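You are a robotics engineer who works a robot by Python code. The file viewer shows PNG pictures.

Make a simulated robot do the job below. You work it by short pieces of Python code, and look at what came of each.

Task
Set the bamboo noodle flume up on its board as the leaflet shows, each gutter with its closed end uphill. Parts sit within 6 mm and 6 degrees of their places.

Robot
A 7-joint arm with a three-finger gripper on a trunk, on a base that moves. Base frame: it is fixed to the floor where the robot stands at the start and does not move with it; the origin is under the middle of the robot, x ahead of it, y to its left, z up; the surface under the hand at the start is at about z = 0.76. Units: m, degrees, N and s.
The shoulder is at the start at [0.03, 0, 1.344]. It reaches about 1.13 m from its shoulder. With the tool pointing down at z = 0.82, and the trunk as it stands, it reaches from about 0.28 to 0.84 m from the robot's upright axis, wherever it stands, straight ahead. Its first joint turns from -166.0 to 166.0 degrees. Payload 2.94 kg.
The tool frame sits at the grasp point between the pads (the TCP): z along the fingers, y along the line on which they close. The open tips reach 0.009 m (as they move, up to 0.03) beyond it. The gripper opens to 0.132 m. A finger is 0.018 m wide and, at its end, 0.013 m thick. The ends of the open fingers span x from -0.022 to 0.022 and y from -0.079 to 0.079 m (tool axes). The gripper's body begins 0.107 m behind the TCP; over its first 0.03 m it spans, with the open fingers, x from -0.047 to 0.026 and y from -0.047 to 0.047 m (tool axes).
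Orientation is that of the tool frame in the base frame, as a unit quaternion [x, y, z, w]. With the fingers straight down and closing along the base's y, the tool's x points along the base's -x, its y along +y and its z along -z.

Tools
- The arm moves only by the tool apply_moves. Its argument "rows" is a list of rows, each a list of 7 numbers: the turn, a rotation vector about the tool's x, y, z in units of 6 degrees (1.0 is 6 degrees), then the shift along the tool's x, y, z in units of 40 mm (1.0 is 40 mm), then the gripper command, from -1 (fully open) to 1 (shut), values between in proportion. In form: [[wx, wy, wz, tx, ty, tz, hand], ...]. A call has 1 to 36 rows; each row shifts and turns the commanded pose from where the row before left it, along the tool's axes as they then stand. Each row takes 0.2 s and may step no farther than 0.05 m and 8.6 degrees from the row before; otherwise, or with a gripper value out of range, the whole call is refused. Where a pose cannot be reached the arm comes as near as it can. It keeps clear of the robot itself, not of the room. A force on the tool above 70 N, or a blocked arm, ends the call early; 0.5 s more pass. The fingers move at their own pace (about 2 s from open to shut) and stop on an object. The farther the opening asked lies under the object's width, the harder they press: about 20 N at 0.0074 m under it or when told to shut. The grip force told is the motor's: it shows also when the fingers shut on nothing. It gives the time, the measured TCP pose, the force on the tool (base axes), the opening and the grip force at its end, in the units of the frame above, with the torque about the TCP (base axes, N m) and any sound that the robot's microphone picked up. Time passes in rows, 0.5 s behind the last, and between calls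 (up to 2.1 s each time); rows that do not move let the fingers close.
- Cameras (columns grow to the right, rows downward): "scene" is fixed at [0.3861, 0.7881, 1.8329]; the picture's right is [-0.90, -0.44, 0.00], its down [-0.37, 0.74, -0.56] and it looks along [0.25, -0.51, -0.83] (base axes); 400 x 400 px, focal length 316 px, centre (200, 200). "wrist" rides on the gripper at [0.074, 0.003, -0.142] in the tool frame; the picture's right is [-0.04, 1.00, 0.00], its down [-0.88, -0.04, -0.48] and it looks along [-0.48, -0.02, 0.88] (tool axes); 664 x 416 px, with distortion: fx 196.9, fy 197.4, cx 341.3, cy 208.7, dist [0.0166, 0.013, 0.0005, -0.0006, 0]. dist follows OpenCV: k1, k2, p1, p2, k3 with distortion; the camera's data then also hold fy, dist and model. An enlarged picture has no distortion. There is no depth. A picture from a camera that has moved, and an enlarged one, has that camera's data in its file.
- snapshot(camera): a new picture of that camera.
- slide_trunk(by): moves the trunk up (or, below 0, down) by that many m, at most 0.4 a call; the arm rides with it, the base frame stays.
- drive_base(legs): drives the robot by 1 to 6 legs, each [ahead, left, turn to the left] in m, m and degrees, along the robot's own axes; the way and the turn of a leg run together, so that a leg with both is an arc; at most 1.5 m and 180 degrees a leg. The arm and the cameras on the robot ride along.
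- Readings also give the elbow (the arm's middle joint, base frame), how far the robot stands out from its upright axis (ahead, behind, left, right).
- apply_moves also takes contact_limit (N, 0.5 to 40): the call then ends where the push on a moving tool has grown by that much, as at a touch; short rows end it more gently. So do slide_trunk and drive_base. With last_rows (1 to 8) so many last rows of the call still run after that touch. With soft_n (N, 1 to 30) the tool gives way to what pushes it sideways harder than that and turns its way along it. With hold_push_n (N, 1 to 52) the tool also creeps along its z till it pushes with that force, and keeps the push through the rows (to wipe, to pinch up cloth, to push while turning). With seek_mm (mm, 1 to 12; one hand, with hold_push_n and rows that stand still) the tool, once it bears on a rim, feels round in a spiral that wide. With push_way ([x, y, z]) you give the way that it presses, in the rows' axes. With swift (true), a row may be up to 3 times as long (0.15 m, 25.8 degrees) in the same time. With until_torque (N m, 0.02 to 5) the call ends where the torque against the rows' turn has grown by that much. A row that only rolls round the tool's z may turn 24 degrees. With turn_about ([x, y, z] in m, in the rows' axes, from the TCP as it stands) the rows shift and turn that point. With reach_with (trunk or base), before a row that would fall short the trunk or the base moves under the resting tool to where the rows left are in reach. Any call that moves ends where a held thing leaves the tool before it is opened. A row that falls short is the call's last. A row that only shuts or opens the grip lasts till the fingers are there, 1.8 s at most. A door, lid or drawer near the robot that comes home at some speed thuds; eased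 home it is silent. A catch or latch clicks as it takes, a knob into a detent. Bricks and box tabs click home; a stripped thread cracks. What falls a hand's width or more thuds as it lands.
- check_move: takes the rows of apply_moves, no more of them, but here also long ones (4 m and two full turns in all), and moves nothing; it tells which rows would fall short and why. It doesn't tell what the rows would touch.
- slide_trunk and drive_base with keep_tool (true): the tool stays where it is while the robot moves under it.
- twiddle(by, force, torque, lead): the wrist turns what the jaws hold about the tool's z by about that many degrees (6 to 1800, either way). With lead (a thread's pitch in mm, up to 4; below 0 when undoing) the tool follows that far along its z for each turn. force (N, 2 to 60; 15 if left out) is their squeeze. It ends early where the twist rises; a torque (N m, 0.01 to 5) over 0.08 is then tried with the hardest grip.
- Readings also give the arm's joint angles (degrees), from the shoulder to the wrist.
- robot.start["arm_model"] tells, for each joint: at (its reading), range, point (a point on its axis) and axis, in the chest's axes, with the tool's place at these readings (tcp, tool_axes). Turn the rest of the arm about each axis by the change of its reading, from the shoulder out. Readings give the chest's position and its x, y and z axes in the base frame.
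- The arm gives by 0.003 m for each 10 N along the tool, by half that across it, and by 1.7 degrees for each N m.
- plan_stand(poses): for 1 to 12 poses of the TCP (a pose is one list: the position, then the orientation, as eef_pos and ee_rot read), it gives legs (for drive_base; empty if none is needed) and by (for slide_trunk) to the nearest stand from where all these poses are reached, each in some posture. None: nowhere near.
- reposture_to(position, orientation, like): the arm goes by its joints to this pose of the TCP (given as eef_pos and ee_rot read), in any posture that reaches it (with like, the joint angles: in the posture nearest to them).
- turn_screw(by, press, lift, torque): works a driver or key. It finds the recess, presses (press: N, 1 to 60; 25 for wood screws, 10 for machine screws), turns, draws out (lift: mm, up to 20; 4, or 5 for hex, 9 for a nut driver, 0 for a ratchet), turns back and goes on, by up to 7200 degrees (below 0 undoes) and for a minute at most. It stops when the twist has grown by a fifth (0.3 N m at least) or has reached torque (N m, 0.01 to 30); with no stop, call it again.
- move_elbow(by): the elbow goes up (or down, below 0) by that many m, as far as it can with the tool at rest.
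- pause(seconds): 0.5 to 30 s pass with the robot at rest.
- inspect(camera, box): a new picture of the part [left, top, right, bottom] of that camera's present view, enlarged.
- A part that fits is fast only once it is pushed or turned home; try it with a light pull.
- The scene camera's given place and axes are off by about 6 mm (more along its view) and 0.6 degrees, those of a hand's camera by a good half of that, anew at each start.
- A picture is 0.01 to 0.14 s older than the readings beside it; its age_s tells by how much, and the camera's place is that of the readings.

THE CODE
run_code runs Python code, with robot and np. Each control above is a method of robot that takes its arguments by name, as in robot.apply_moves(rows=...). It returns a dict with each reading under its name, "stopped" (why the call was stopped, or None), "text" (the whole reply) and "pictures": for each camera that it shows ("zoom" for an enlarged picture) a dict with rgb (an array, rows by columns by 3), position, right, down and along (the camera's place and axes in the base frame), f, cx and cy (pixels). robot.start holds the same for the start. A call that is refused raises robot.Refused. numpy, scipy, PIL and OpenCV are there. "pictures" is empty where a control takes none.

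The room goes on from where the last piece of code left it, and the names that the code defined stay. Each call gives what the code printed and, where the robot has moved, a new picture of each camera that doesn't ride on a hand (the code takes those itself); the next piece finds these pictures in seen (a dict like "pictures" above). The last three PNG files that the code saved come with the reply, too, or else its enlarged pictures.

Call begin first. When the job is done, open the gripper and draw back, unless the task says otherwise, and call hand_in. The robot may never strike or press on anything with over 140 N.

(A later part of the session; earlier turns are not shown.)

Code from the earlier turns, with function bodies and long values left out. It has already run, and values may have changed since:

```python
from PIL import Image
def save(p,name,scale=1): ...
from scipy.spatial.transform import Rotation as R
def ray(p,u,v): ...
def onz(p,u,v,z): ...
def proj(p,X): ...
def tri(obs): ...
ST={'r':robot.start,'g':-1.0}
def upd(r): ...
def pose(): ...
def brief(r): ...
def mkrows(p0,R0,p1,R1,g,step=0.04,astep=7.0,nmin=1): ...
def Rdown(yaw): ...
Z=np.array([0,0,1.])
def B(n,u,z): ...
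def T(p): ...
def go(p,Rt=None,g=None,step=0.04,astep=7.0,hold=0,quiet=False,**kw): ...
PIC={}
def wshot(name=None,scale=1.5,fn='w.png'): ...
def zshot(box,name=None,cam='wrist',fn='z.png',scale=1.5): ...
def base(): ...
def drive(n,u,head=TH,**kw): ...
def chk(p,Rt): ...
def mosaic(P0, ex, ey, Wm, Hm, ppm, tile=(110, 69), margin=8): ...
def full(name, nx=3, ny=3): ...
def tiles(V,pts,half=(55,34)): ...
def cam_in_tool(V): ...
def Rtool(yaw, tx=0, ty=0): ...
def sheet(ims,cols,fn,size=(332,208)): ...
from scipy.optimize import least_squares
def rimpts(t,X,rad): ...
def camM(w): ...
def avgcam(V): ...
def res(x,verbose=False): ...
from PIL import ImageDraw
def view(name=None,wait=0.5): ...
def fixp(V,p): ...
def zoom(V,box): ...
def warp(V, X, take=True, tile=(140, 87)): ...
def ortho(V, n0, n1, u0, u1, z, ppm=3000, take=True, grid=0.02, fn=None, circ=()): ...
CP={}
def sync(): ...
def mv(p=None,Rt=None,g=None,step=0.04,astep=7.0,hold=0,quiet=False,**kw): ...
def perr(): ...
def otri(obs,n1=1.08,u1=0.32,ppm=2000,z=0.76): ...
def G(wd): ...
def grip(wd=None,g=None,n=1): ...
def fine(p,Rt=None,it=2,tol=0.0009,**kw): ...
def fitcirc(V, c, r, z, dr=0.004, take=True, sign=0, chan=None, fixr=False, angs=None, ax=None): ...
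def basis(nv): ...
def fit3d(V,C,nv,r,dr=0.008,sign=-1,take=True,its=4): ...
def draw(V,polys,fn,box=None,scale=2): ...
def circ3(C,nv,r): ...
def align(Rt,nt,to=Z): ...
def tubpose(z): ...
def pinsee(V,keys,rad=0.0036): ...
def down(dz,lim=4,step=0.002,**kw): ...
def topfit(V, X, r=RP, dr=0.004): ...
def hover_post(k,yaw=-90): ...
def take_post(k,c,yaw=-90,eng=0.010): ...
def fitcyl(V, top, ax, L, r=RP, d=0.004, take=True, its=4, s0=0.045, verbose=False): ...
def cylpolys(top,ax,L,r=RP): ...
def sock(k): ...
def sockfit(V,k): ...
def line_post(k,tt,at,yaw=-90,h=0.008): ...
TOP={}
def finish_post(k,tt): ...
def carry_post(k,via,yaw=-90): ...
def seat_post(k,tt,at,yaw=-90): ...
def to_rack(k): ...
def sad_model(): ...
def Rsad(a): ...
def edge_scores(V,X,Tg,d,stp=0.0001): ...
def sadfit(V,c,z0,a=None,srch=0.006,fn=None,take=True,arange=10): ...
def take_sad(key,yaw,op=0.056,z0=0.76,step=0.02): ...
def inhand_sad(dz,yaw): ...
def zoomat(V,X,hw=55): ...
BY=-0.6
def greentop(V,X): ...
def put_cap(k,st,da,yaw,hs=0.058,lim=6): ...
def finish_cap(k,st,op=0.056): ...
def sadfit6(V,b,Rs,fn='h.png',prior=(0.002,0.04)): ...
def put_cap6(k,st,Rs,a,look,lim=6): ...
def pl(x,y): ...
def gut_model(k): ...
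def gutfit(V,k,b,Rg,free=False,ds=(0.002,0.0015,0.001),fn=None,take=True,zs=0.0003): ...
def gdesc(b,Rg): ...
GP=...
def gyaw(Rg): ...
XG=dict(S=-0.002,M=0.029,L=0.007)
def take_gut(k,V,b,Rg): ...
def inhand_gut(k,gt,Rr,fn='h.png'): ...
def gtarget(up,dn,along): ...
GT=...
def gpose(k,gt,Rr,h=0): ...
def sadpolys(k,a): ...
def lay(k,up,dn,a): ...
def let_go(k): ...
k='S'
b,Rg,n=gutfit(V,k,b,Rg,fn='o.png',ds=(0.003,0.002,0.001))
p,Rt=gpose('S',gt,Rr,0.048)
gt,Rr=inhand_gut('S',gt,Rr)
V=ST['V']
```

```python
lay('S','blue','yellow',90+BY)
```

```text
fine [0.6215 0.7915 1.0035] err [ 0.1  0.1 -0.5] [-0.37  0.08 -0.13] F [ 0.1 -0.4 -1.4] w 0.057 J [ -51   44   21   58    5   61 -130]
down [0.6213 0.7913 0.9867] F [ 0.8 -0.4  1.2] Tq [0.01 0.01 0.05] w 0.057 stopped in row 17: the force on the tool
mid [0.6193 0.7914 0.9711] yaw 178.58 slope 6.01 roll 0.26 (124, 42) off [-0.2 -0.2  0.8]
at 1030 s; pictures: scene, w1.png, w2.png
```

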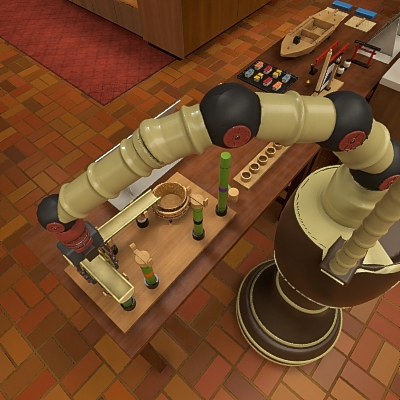

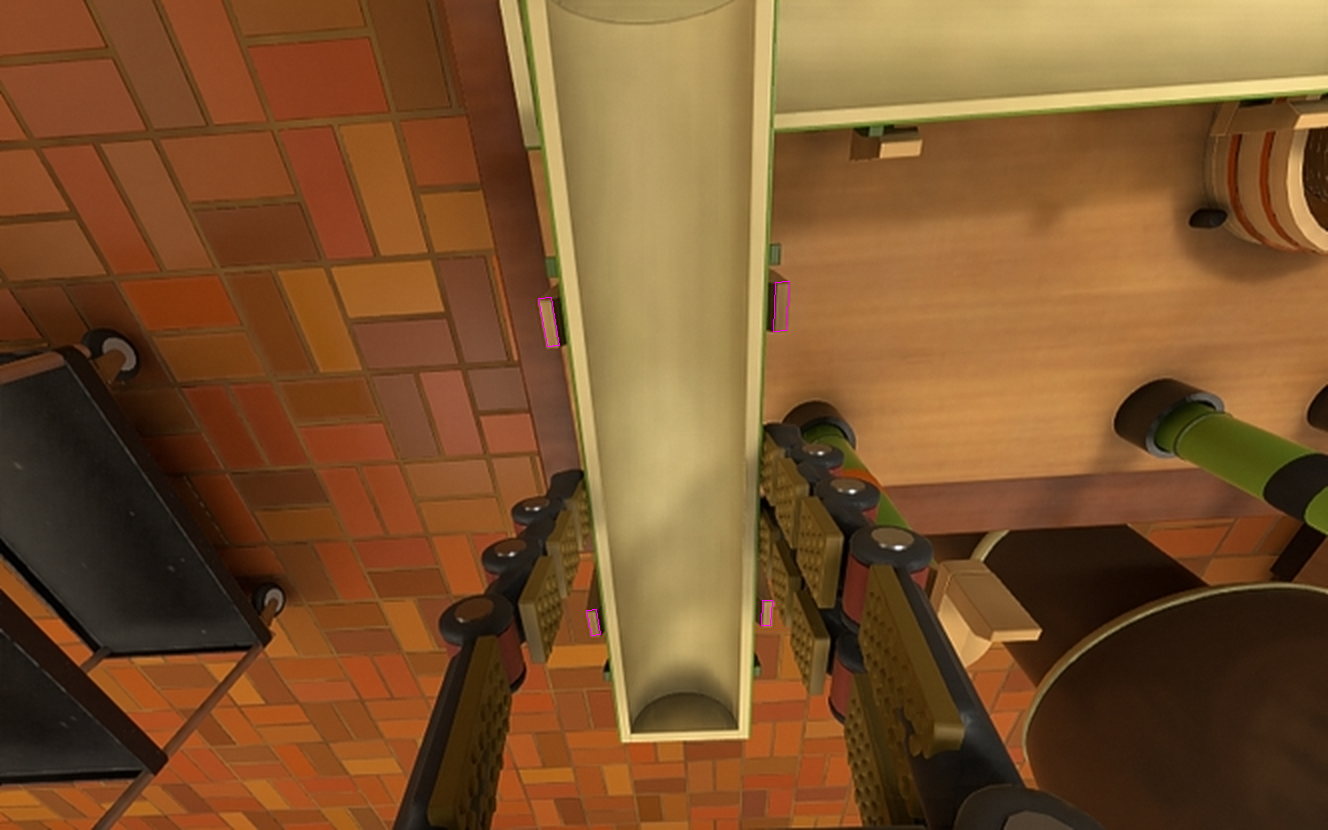

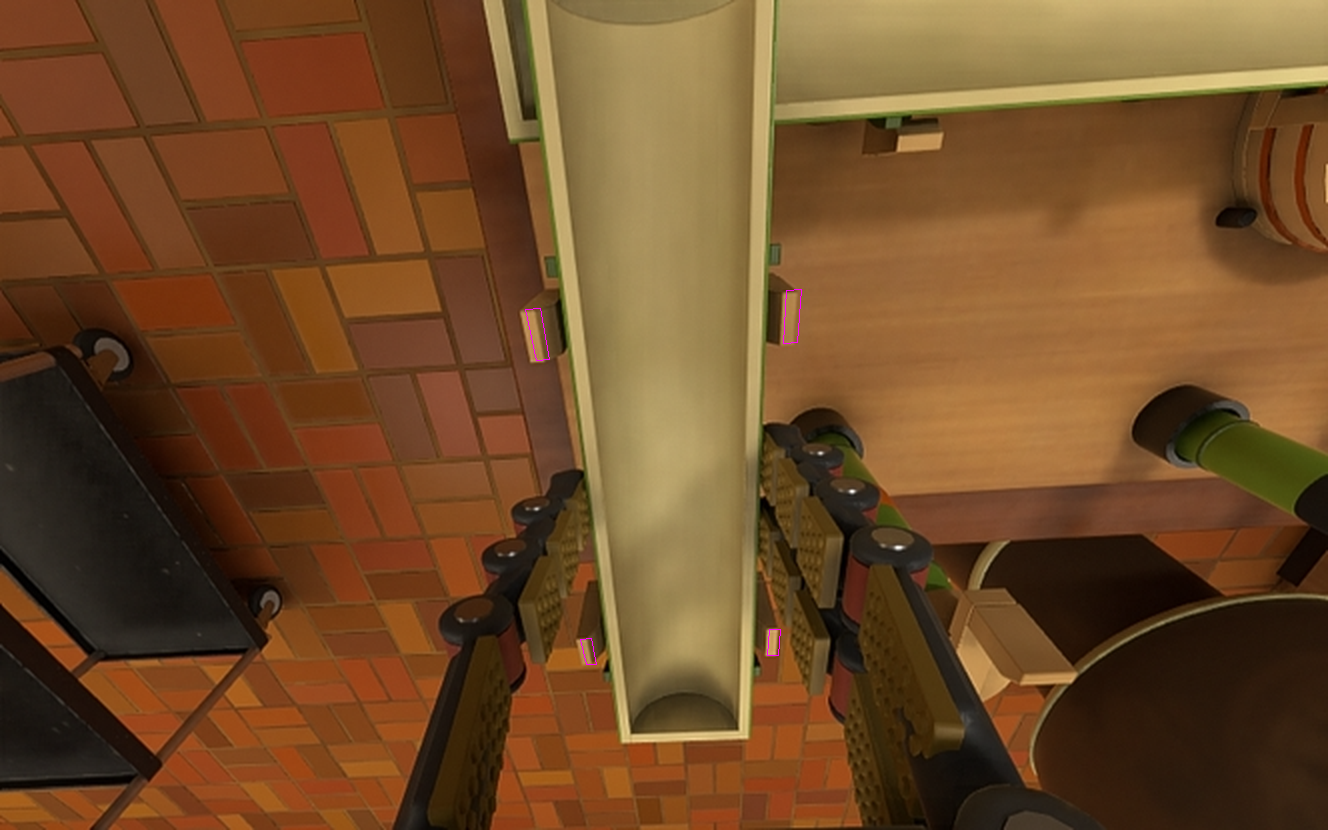

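```python
def let_go(k):
    grip(0.070,n=2); mv(CP['p']+[0,0,0.045],step=0.006,quiet=True); mv(CP['p']+[0,0,0.09],step=0.02,quiet=True); V=view()
    b,Rg,n=gutfit(V,k,*GT[k],free=True,ds=(0.004,0.002,0.0015,0.001),zs=0.001,fn='g_%s.png'%k); print(k,gdesc(b,Rg),n,'off',np.round(T(b-GT[k][0])*1000,1))
let_go('S')
mv(B(0.66,0.70,1.2),Rtool(90),g=G(0.067),quiet=True)
mv(B(0.72,0.3,1.2),Rtool(0),quiet=True)
mv(B(0.76,-0.1,1.12),Rtool(0),quiet=True)
k='L'; b,Rg=GP[k]
mv(b+Rg.apply([XG[k],0,0.13]),Rtool(gyaw(Rg)),quiet=True)
V=fine(b+Rg.apply([XG[k],0,0.045]),Rtool(gyaw(Rg)),g=G(0.067),step=0.02,it=1)
b,Rg,n=gutfit(V,k,b,Rg,fn='o.png',ds=(0.003,0.002,0.001)); print(gdesc(b,Rg),n); assert n[0]>60 and n[1]>15
gt,Rr=take_gut('L',V,b,Rg)
```

```text
grip 0.0697 0.1 F [-0.2 -0.3  0.2] 
S mid [0.6192 0.7906 0.971 ] yaw 179.06 slope 6.09 roll -0.01 (133, 49) off [-0.3 -1.   0.7]
fine [ 0.84   -0.2795  0.8355] err [-0.6 -0.3 -0.1] [ 0.03 -0.11  0.12] F [-0.  -0.2  0. ] w 0.0666 J [ 37  72  13  35   0  59 -36]
mid [ 0.8334 -0.2806  0.7898] yaw -0.78 slope 0.03 roll 0.05 (212, 30)
rel [ 6.9 -0.  27. ] (210, 26)
grip 0.0567 19.4 F [-1.3 -0.1  1.1] 
in hand [ 7.5 -0.2 15.6] was [ 6.9  0.2 16. ] turned [0.01 0.02 0.03] (200, 23) w 0.0567 F [0.  0.2 0.2] Tq [ 0.01 -0.03  0.01]
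    mid [ 0.8322 -0.2807  0.8596] yaw -0.84 slope 0.04 roll 0.06
at 1061 s; pictures: scene, g_S.png, o.png, h.png
```

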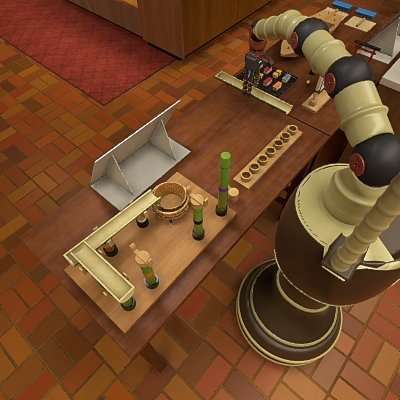

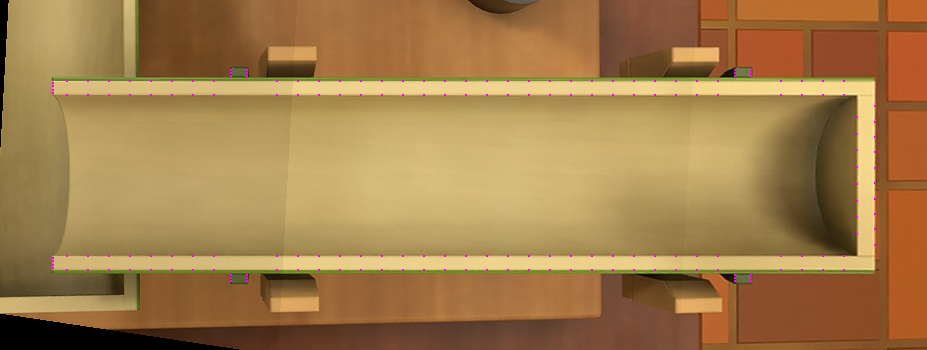

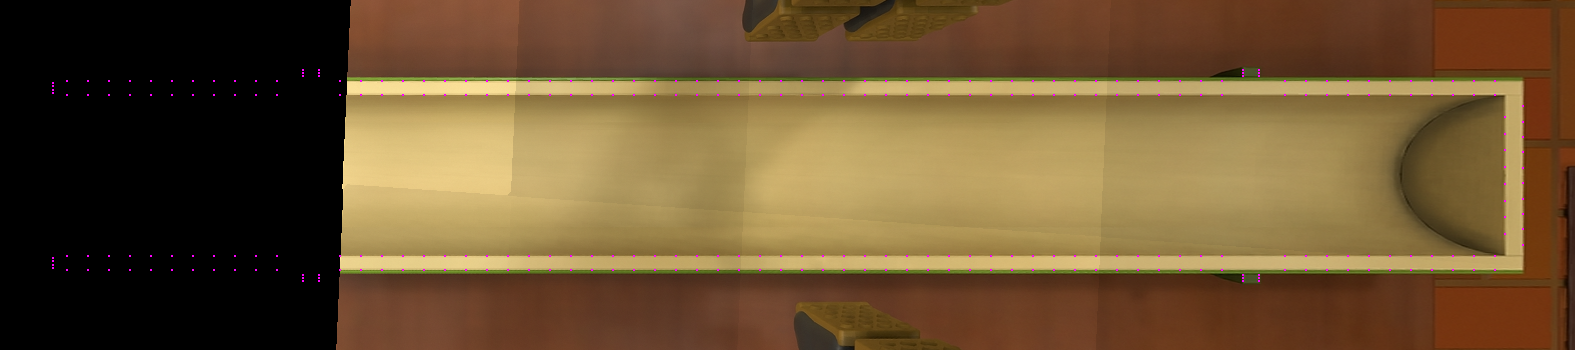

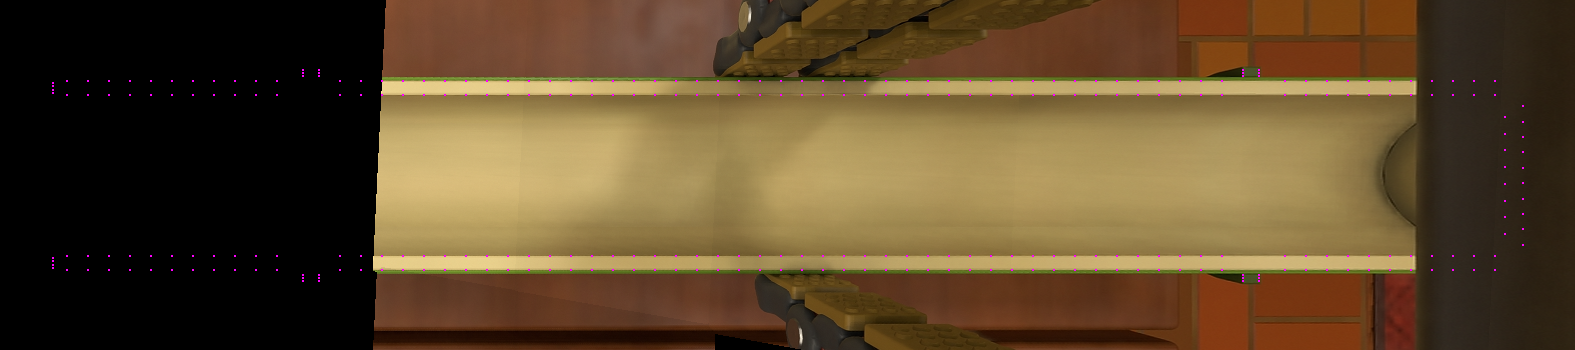

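```python
mv(B(0.83,-0.25,0.98),step=0.02,quiet=True)
mv(B(0.76,-0.12,1.12),Rtool(0),step=0.02,quiet=True)
mv(B(0.75,-0.10,1.13),Rtool(-90.5),step=0.02,astep=5,quiet=True)
mv(B(0.74,0.59,1.135),step=0.025,quiet=True)
mv(B(0.552,0.585,1.135),step=0.02)
p,Rt=gpose('L',gt,Rr,0.048); V=fine(p,Rt,step=0.008,it=1)
gt,Rr=inhand_gut('L',gt,Rr); V=ST['V']
draw(V,sadpolys('black',BY)+sadpolys('orange',BY),'w.png',box=[150,0,530,320])
```

```text
T [0.5517 0.5864 1.132 ] err [-0.3  1.4 -3. ] deg [-0.18  0.14  0.2 ] F [-0.1 -0.2 -2.3] w 0.0567 gf 19.7 stop None J [-45   5  29  94   0  51 136]
fine [0.5518 0.5681 1.0989] err [ 0.4 -1.2 -0.6] [-0.21  0.12  0.15] F [-0.5 -0.3 -1.5] w 0.0567 J [-46   8  30  94  -5  52 140]
in hand [ 7.4 -0.2 15.2] was [ 7.5 -0.2 15.6] turned [0.01 0.25 0.02] (189, 23) w 0.0567 F [ 0.4 -0.2 -1.3] Tq [-0.01 -0.03 -0.01]
    mid [0.5514 0.5739 1.0828] yaw -90.32 slope 5.64 roll -0.13
at 1083 s; pictures: scene, h.png, w.png
```

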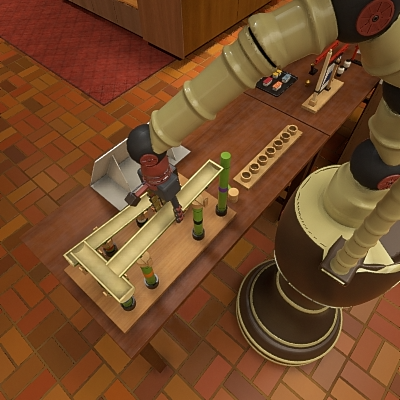

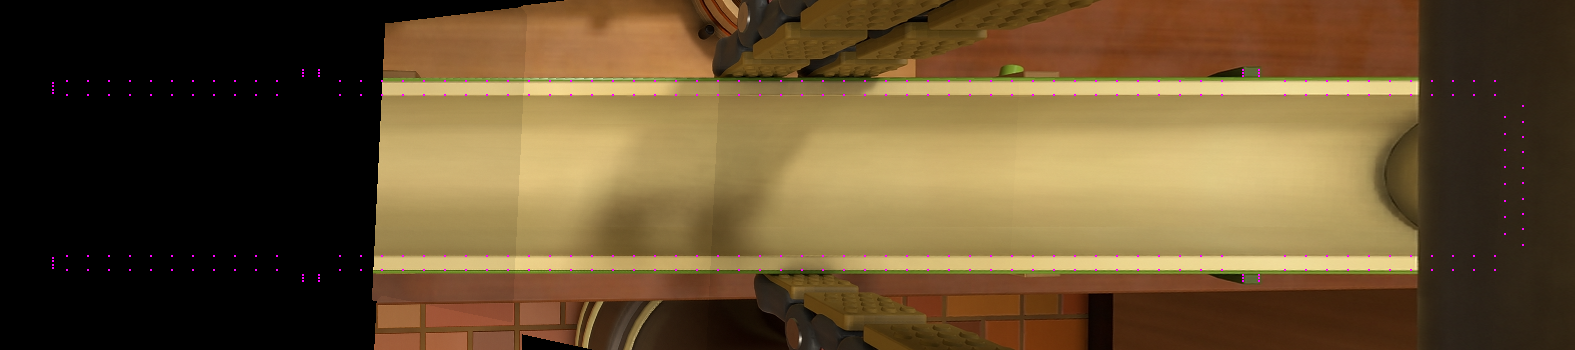

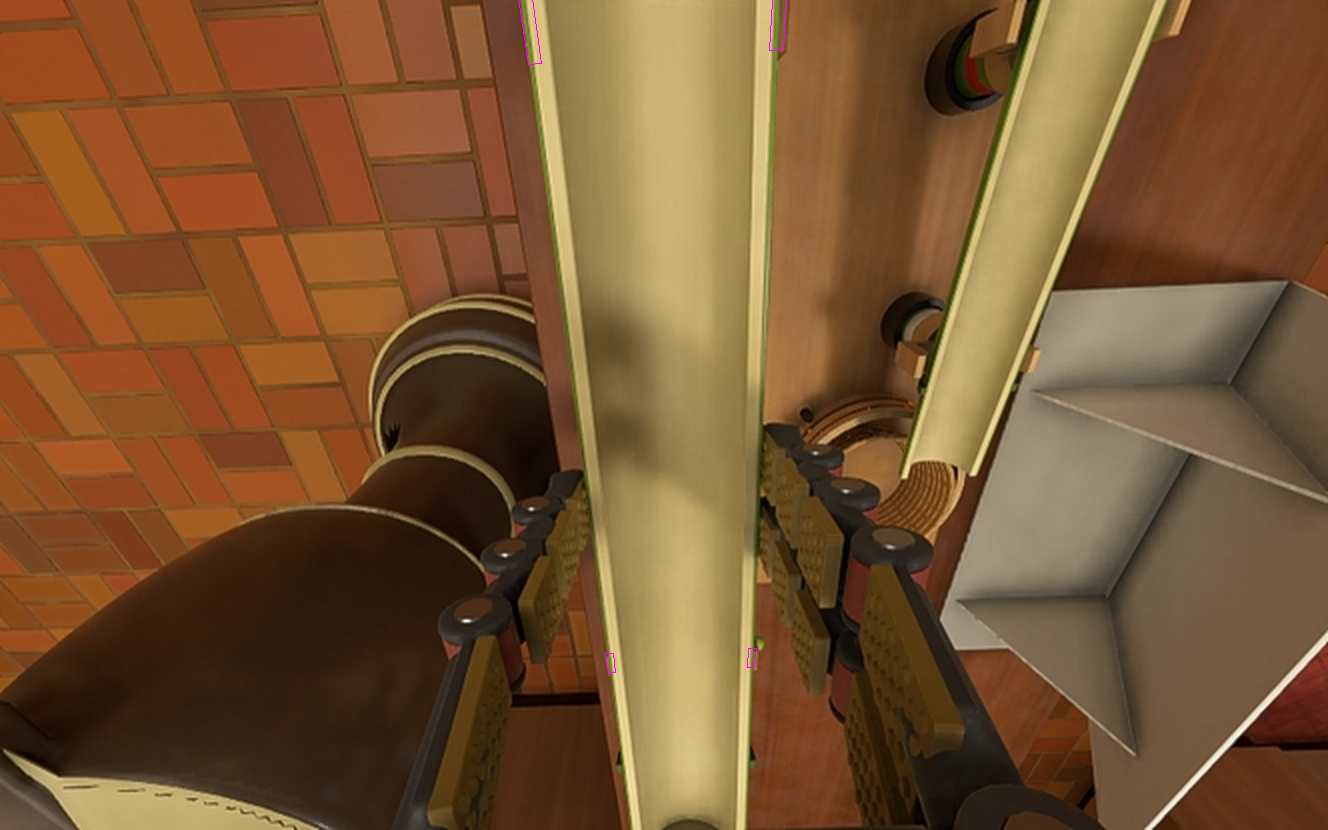

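```python
lay('L','black','orange',BY)
```

```text
fine [0.5513 0.5698 1.0688] err [-0.1  0.3 -0.3] [-0.38 -0.16  0.09] F [-0.5 -0.2 -1.1] w 0.0567 J [-46  10  32  94  -6  49 141]
down [0.5514 0.57   1.0524] F [ 0.3 -0.   0.4] Tq [ 0.09  0.02 -0.01] w 0.0567 stopped in row 16: the force on the tool
mid [0.5511 0.5798 1.0367] yaw -90.38 slope 6.21 roll 3.76 (175, 24) off [-0.2  4.5  1.4]
at 1093 s; pictures: scene, w1.png, w2.png
```

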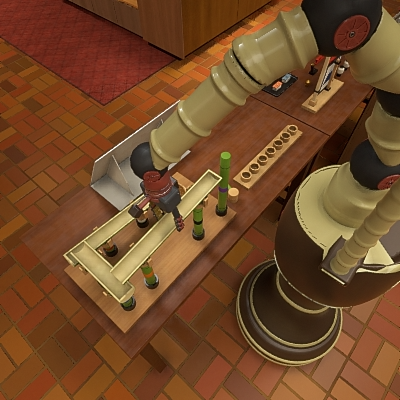

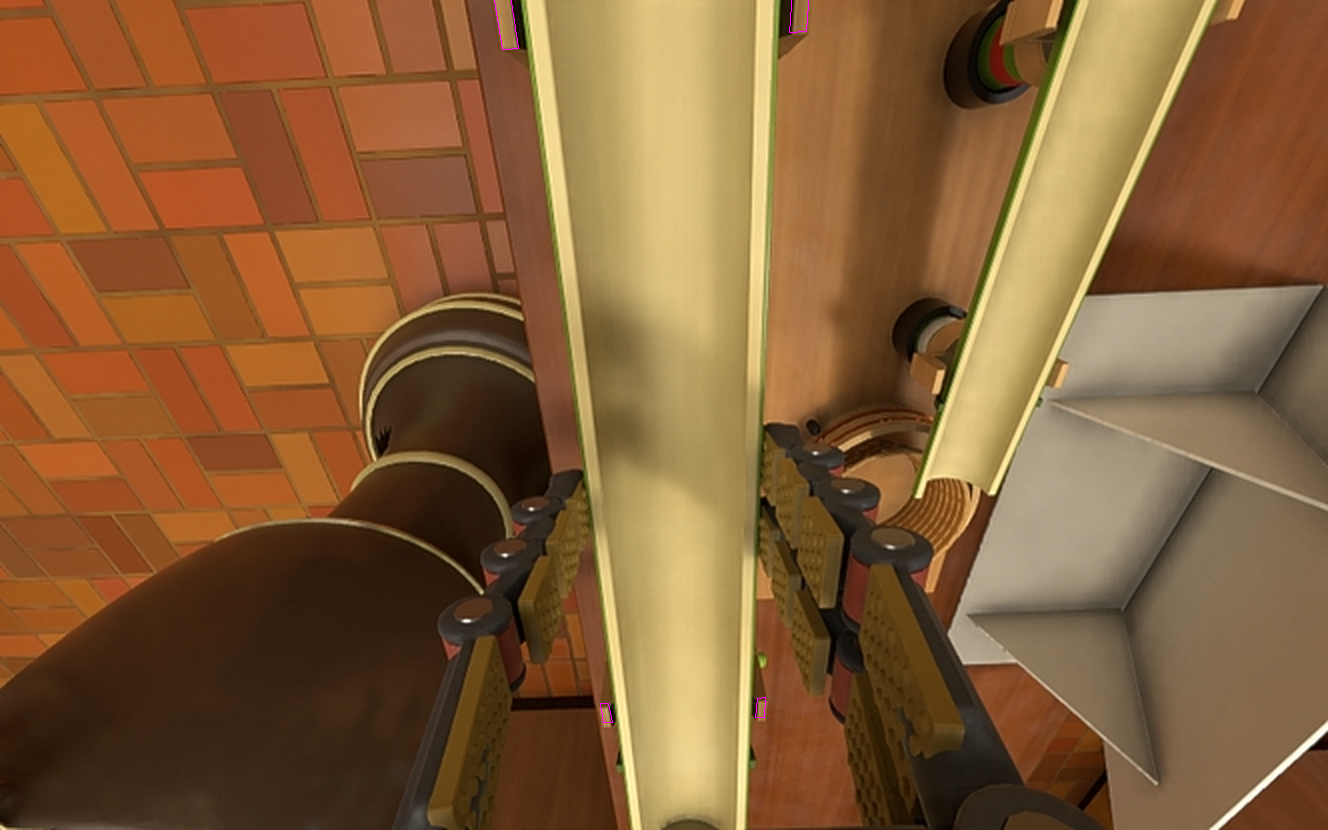

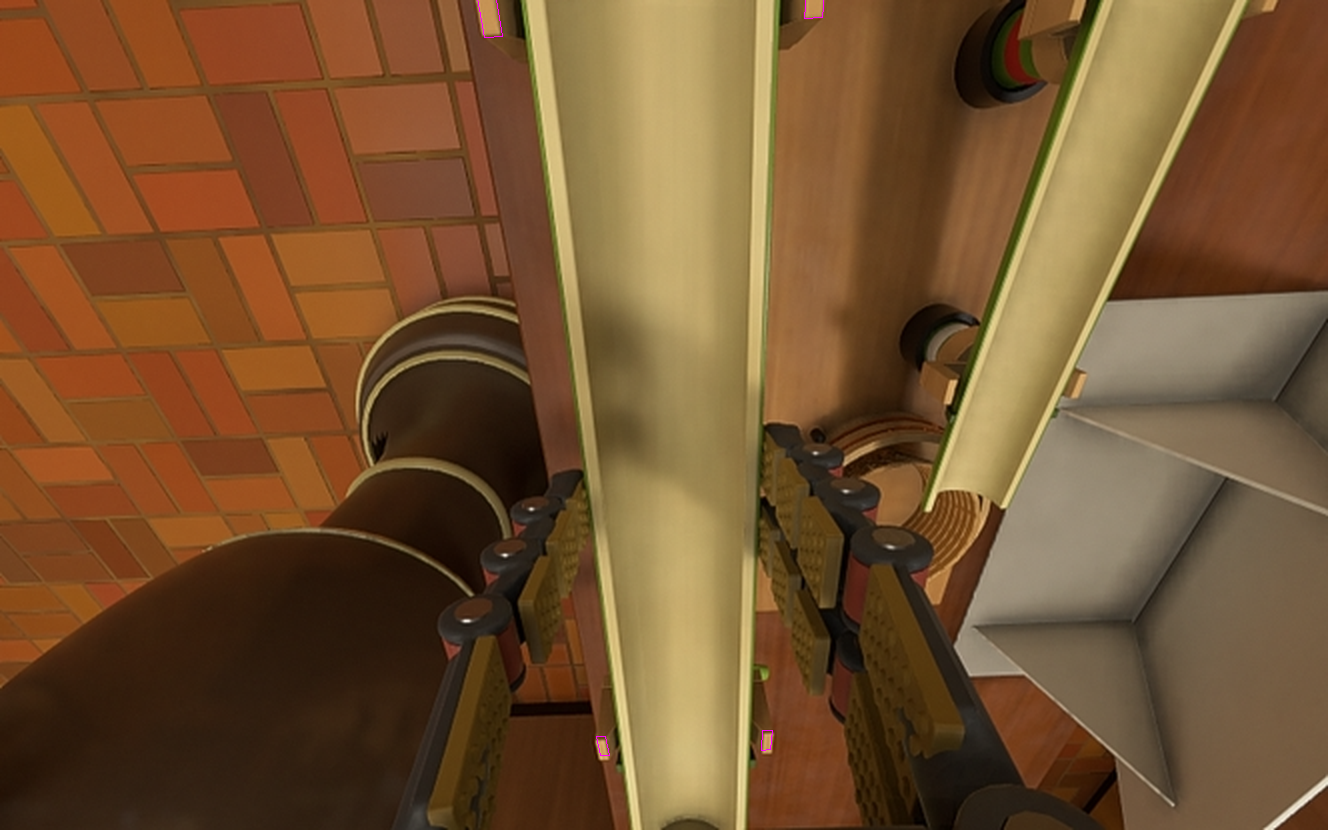

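```python
let_go('L')
mv(B(0.56,0.53,1.24),Rtool(-90),g=-1,step=0.03,quiet=True); V=view()
b,Rg,n=gutfit(V,'L',*GT['L'],free=True,ds=(0.004,0.002,0.0015,0.001),zs=0.001,fn='g2.png'); print(gdesc(b,Rg),n,'off',np.round(T(b-GT['L'][0])*1000,1))
c,rf,n=greentop(V,T(TOP['purple'])); print('purple top',c,rf,n)
mv(B(0.66,0.40,1.22),Rtool(0),step=0.03,quiet=True)
mv(B(0.68,0.18,1.2),Rtool(0),step=0.03,quiet=True)
mv(B(0.66,0.16,1.0),Rtool(0),step=0.03,quiet=True); V=view('sp1')
ortho(V,0.52,0.67,0.16,0.28,0.808,6000,fn='o1.png',grid=0.01)
```

```text
grip 0.0701 0.1 F [ 0.3 -0.3  0. ] 
L mid [0.5518 0.5758 1.0364] yaw -90.31 slope 5.99 roll 0.24 (198, 41) off [0.5 0.5 1.2]
mid [0.5519 0.5779 1.037 ] yaw -90.36 slope 5.91 roll 0.24 (199, 42) off [0.6 2.6 1.8]
purple top [0.5486 0.3193] 0.01481102824214049 81
at 1107 s; pictures: scene, g_L.png, g2.png, o1.png
```

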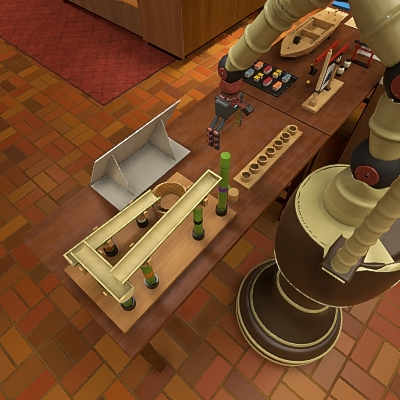

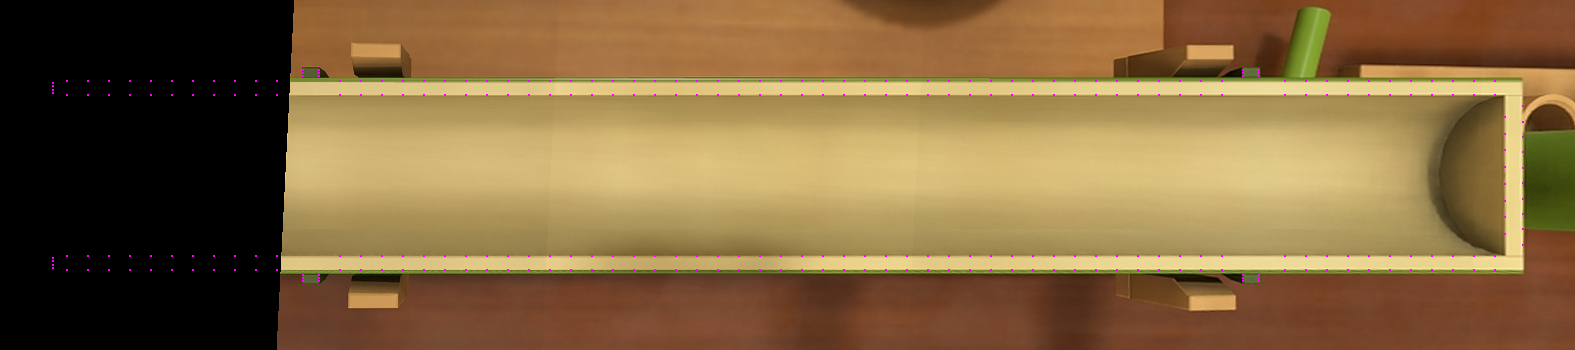

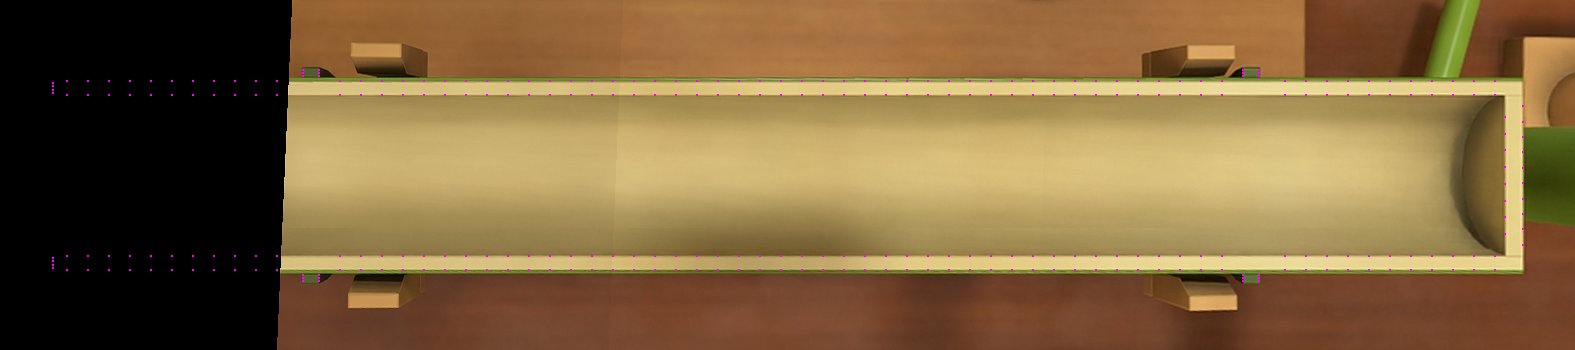

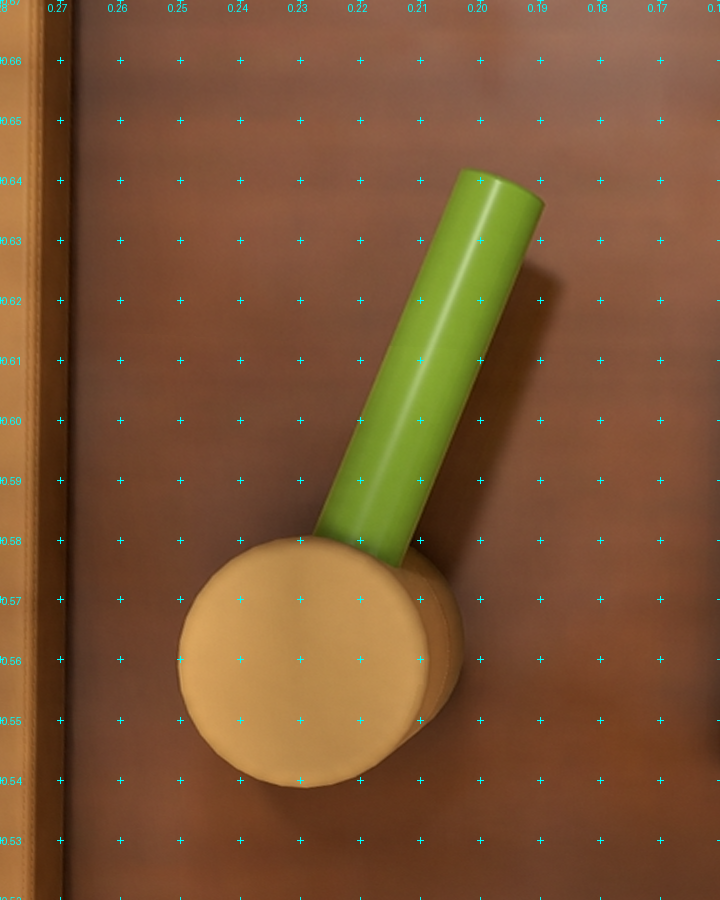

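```python
mv(B(0.56,0.12,0.90),Rtool(68),g=-1,step=0.02,quiet=True); V=view('sp2')
sc_=B(0.5597,0.2295,0); pd=Rsad(-21.8).apply([1,0,0])
gs,gz=np.meshgrid(0.11-(np.arange(1050)+.5)/7000,0.84-(np.arange(700)+.5)/7000)
im=Image.fromarray(warp(V,sc_+gs[...,None]*pd+gz[...,None]*Z,tile=(110,69)));d=ImageDraw.Draw(im)
for z in np.arange(0.75,0.84,0.01):
    d.text((2,(0.84-z)*7000-5),'%.2f'%z,fill=(0,255,255))
    for s_ in np.arange(-0.03,0.11,0.01): X_,Y_=(0.11-s_)*7000,(0.84-z)*7000; d.line([X_-3,Y_,X_+3,Y_],fill=(0,255,255));d.line([X_,Y_-3,X_,Y_+3],fill=(0,255,255))
for s_ in np.arange(-0.03,0.11,0.01): d.text(((0.11-s_)*7000-10,2),'%.2f'%s_,fill=(0,255,255))
im.save('o2.png'); print(T(V['o']),T(PIC['sp1']['o']))
```

```text
[0.5308 0.0503 1.0421] [0.5884 0.1602 1.1424]
at 1110 s; pictures: scene, o2.png
```

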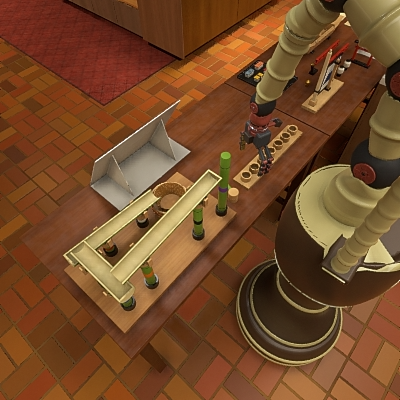

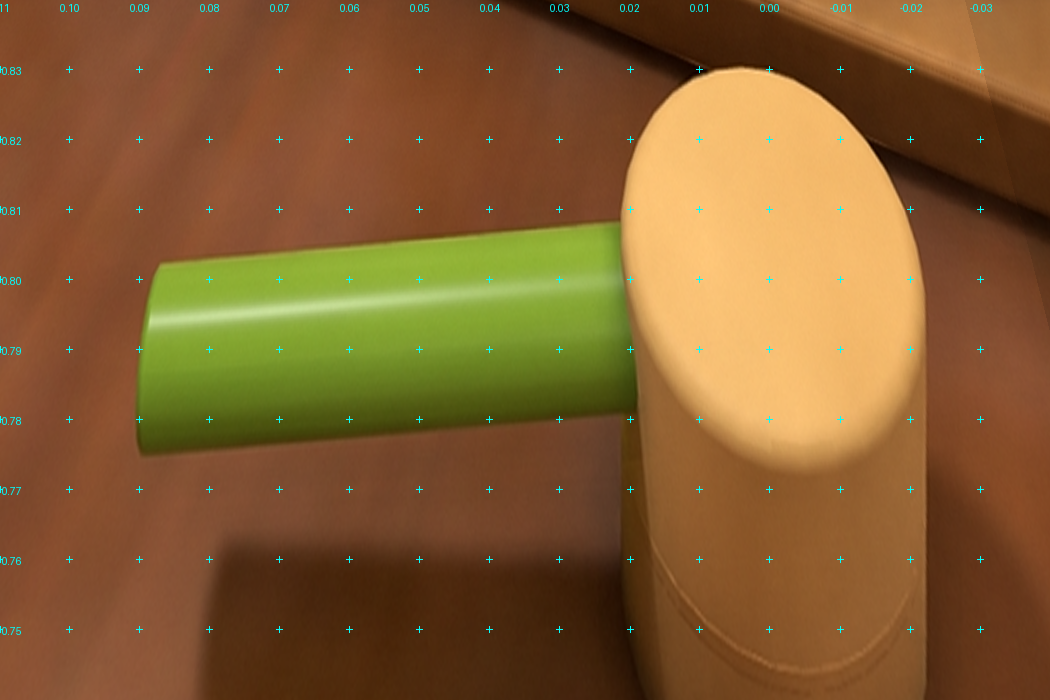

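```python
def sp_model(V,b,Rw):
    # outline points of the spout as seen from V: cap top and the two sides of the pipe
    o=Rw.inv().apply(V['o']-b);P=[];Tg=[];Wt=[]
    for a in np.radians(np.arange(35,326,6)): P.append([0.021*np.cos(a),0.021*np.sin(a),0.0438]);Tg.append([-np.sin(a),np.cos(a),0]);Wt.append(0)
    d=np.array([np.cos(np.radians(5)),0,-np.sin(np.radians(5))]);p0=np.array([0.055,0,0.0305])
    e1=(o-p0)-d*((o-p0)@d);D=np.linalg.norm(e1);e1/=D;e2=np.cross(d,e1);ph=np.arccos(0.008/D)
    for sg in(-1,1):
        for s in np.linspace(-0.028,0.03,24): P.append(p0+d*s+0.008*(np.cos(ph)*e1+sg*np.sin(ph)*e2));Tg.append(d);Wt.append(1)
    return np.array(P),np.array(Tg,float),np.array(Wt)
def spfit(V,b,Rw,free=False,ds=(0.003,0.002,0.001),fn='o.png'):
    b=np.array(b,float);b0=b.copy();R0=Rw; zoomat(V,b+Rw.apply([0.03,0,0.04]),110); t=V['tiles'][-1]; zoomat(V,b+Rw.apply([0,0,0.044]),55)
    for d in ds:
        P,Tg,Wt=sp_model(V,b,Rw);X=b+Rw.apply(P);M,ss,sc=edge_scores(V,X,Rw.apply(Tg),d);kk=sc.argmax(1);ok=(kk>0)&(kk<len(ss)-1)&(sc.max(1)>0.006)
        dR=(Rw*R0.inv()).as_rotvec();sr=0.03 if free else 0.001
        def f(x):
            e=((((x[:3]+np.cross(x[3:],X-b))*M).sum(1)-ss[kk])/0.00025)[ok]
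            return np.r_[np.sign(e)*1.5*np.sqrt(np.log1p((e/1.5)**2)),(b-b0+x[:3])[2]/(0.002 if free else 0.0002),(dR+x[3:])[:2]/sr]
        s=least_squares(f,np.zeros(6),x_scale=[1e-3]*3+[1e-2]*3);b=b+s.x[:3];Rw=R.from_rotvec(s.x[3:])*Rw
    inl=np.abs(s.fun[:-3])<1.6;n=(int((inl&(Wt[ok]==0)).sum()),int((inl&(Wt[ok]==1)).sum()))
    im=Image.fromarray(t['rgb']).resize((1328,830),Image.LANCZOS);dr=ImageDraw.Draw(im)
    for q in proj(t,b+Rw.apply(P))*2: dr.ellipse([q[0]-1.5,q[1]-1.5,q[0]+1.5,q[1]+1.5],fill=(255,0,255))
    if fn: im.save(fn)
    return b,Rw,n
sb,sR=B(0.5594,0.2301,0.76),Rsad(-21.4)
mv(B(0.62,0.13,0.90),Rtool(-21.4),g=G(0.04),step=0.02,quiet=True)
V=fine(sb+sR.apply([0.055,0,0.10]),Rtool(-21.4),step=0.012,it=1)
sb,sR,n=spfit(V,sb,sR); print(gdesc(sb,sR),n)
zshot([190,120,300,230],cam='scene',fn='z.png',scale=2)
```

```text
fine [0.6113 0.2102 0.8594] err [ 0.7  0.2 -0.6] [ 0.09  0.01 -0.04] F [ 0.3 -0.3 -0.3] w 0.0399 J [  0  16  48 100   0  15  21]
mid [0.5601 0.229  0.7604] yaw -21.21 slope 0.01 roll -0.00 (49, 48)
at 1119 s; pictures: scene, o.png, z.png
```

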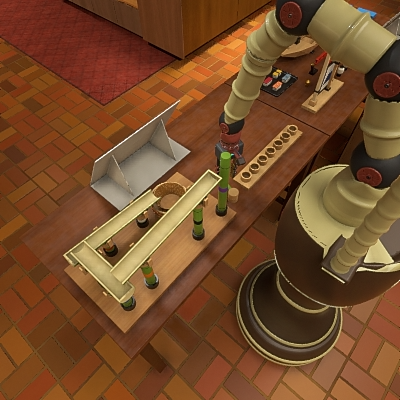

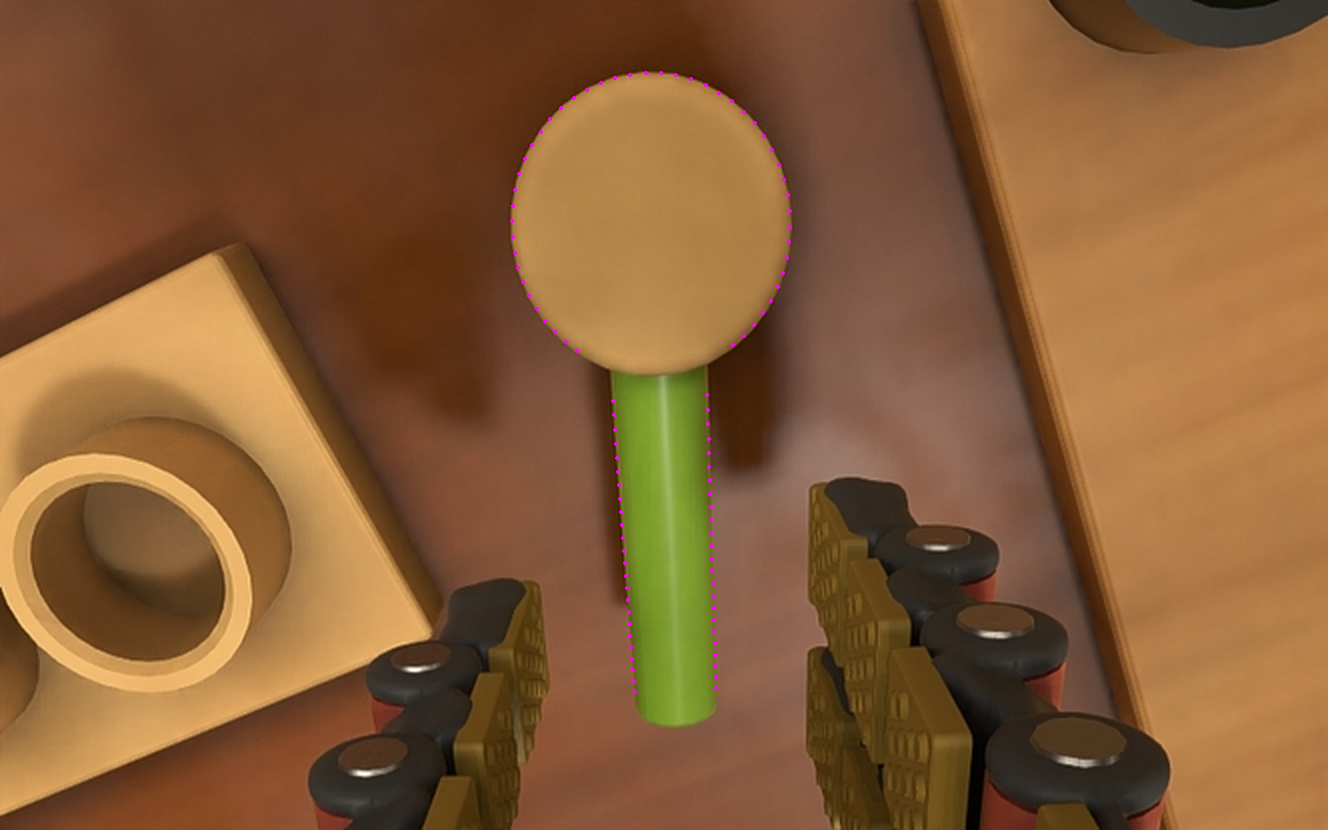

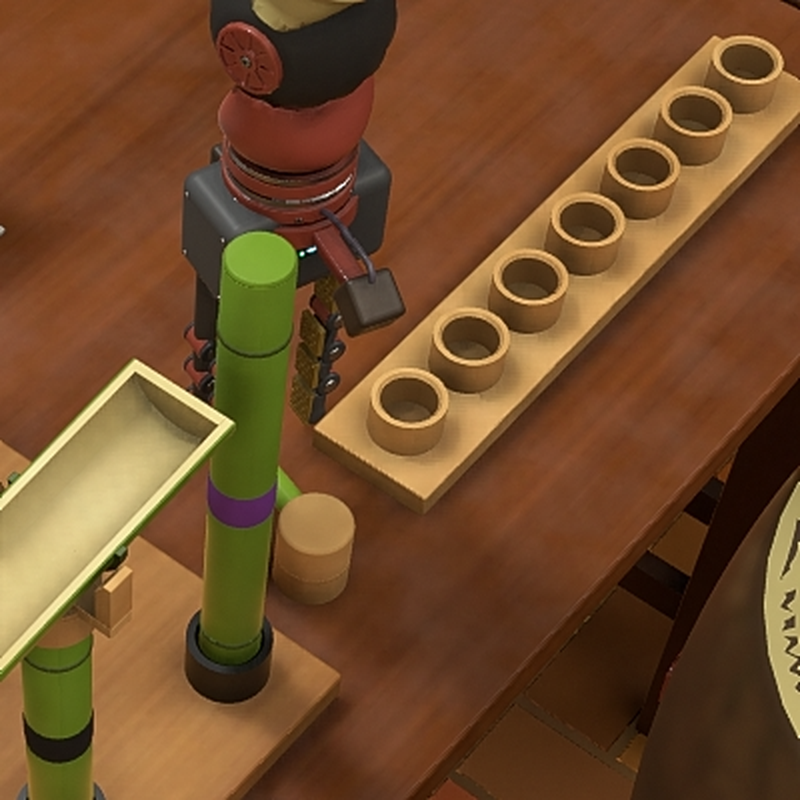

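```python
CP['p'],CP['R']=V['pt'],V['Rt']; Rt=Rtool(gyaw(sR))
r=mv(sb+sR.apply([0.053,0,0.062]),Rt,step=0.004,contact_limit=4,quiet=True); assert not r['stopped']
V=view(); b2,R2,n=spfit(V,sb,sR); print(gdesc(b2,R2),n,np.round(R2.inv().apply(V['pt']-b2)*1000,1)); assert n[0]>30 and np.linalg.norm(b2-sb)<0.004
CP['p'],CP['R']=V['pt'],V['Rt']
r=mv(b2+R2.apply([0.053,0,0.0475]),Rt,step=0.002,contact_limit=4,quiet=True); assert not r['stopped']
V=view(); b2,R2,n=spfit(V,b2,R2); pt0=V['Rt'].inv().apply(b2-V['pt']); pR0=V['Rt'].inv()*R2; print(pt0*1000,n)
r=grip(g=1,n=3); assert 0.012<r['grip_width']<0.02
mv(CP['p']+[0,0,0.015],step=0.003,quiet=True); mv(CP['p']+[0,0,0.05],step=0.01,quiet=True)
mv(B(0.68,0.13,0.92),step=0.015,quiet=True)
V=view(wait=1); b,Rw,n=spfit(V,V['pt']+V['Rt'].apply(pt0),V['Rt']*pR0,free=True,fn='h.png')
pt_=V['Rt'].inv().apply(b-V['pt']);pR=V['Rt'].inv()*Rw; print(gdesc(b,Rw),n,pt_*1000,np.degrees((pR*pR0.inv()).as_rotvec()),V['gw'])
zshot([190,110,280,200],cam='scene',fn='z.png',scale=2)
```

```text
mid [0.5598 0.229  0.761 ] yaw -21.17 slope 0.02 roll -0.00 (49, 48) [52.7  0.2 63.8]
[52.3008  0.1554 46.0789] (46, 48)
grip 0.0135 19.8 F [ 0.3 -1.4 -0.1] 
mid [0.6287 0.151  0.8736] yaw -21.73 slope 0.17 roll 1.32 (41, 36) [53.1067  1.0415 45.2708] [-1.3726 -0.1431  0.7302] 0.0135
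at 1132 s; pictures: scene, o.png, h.png, z.png
```

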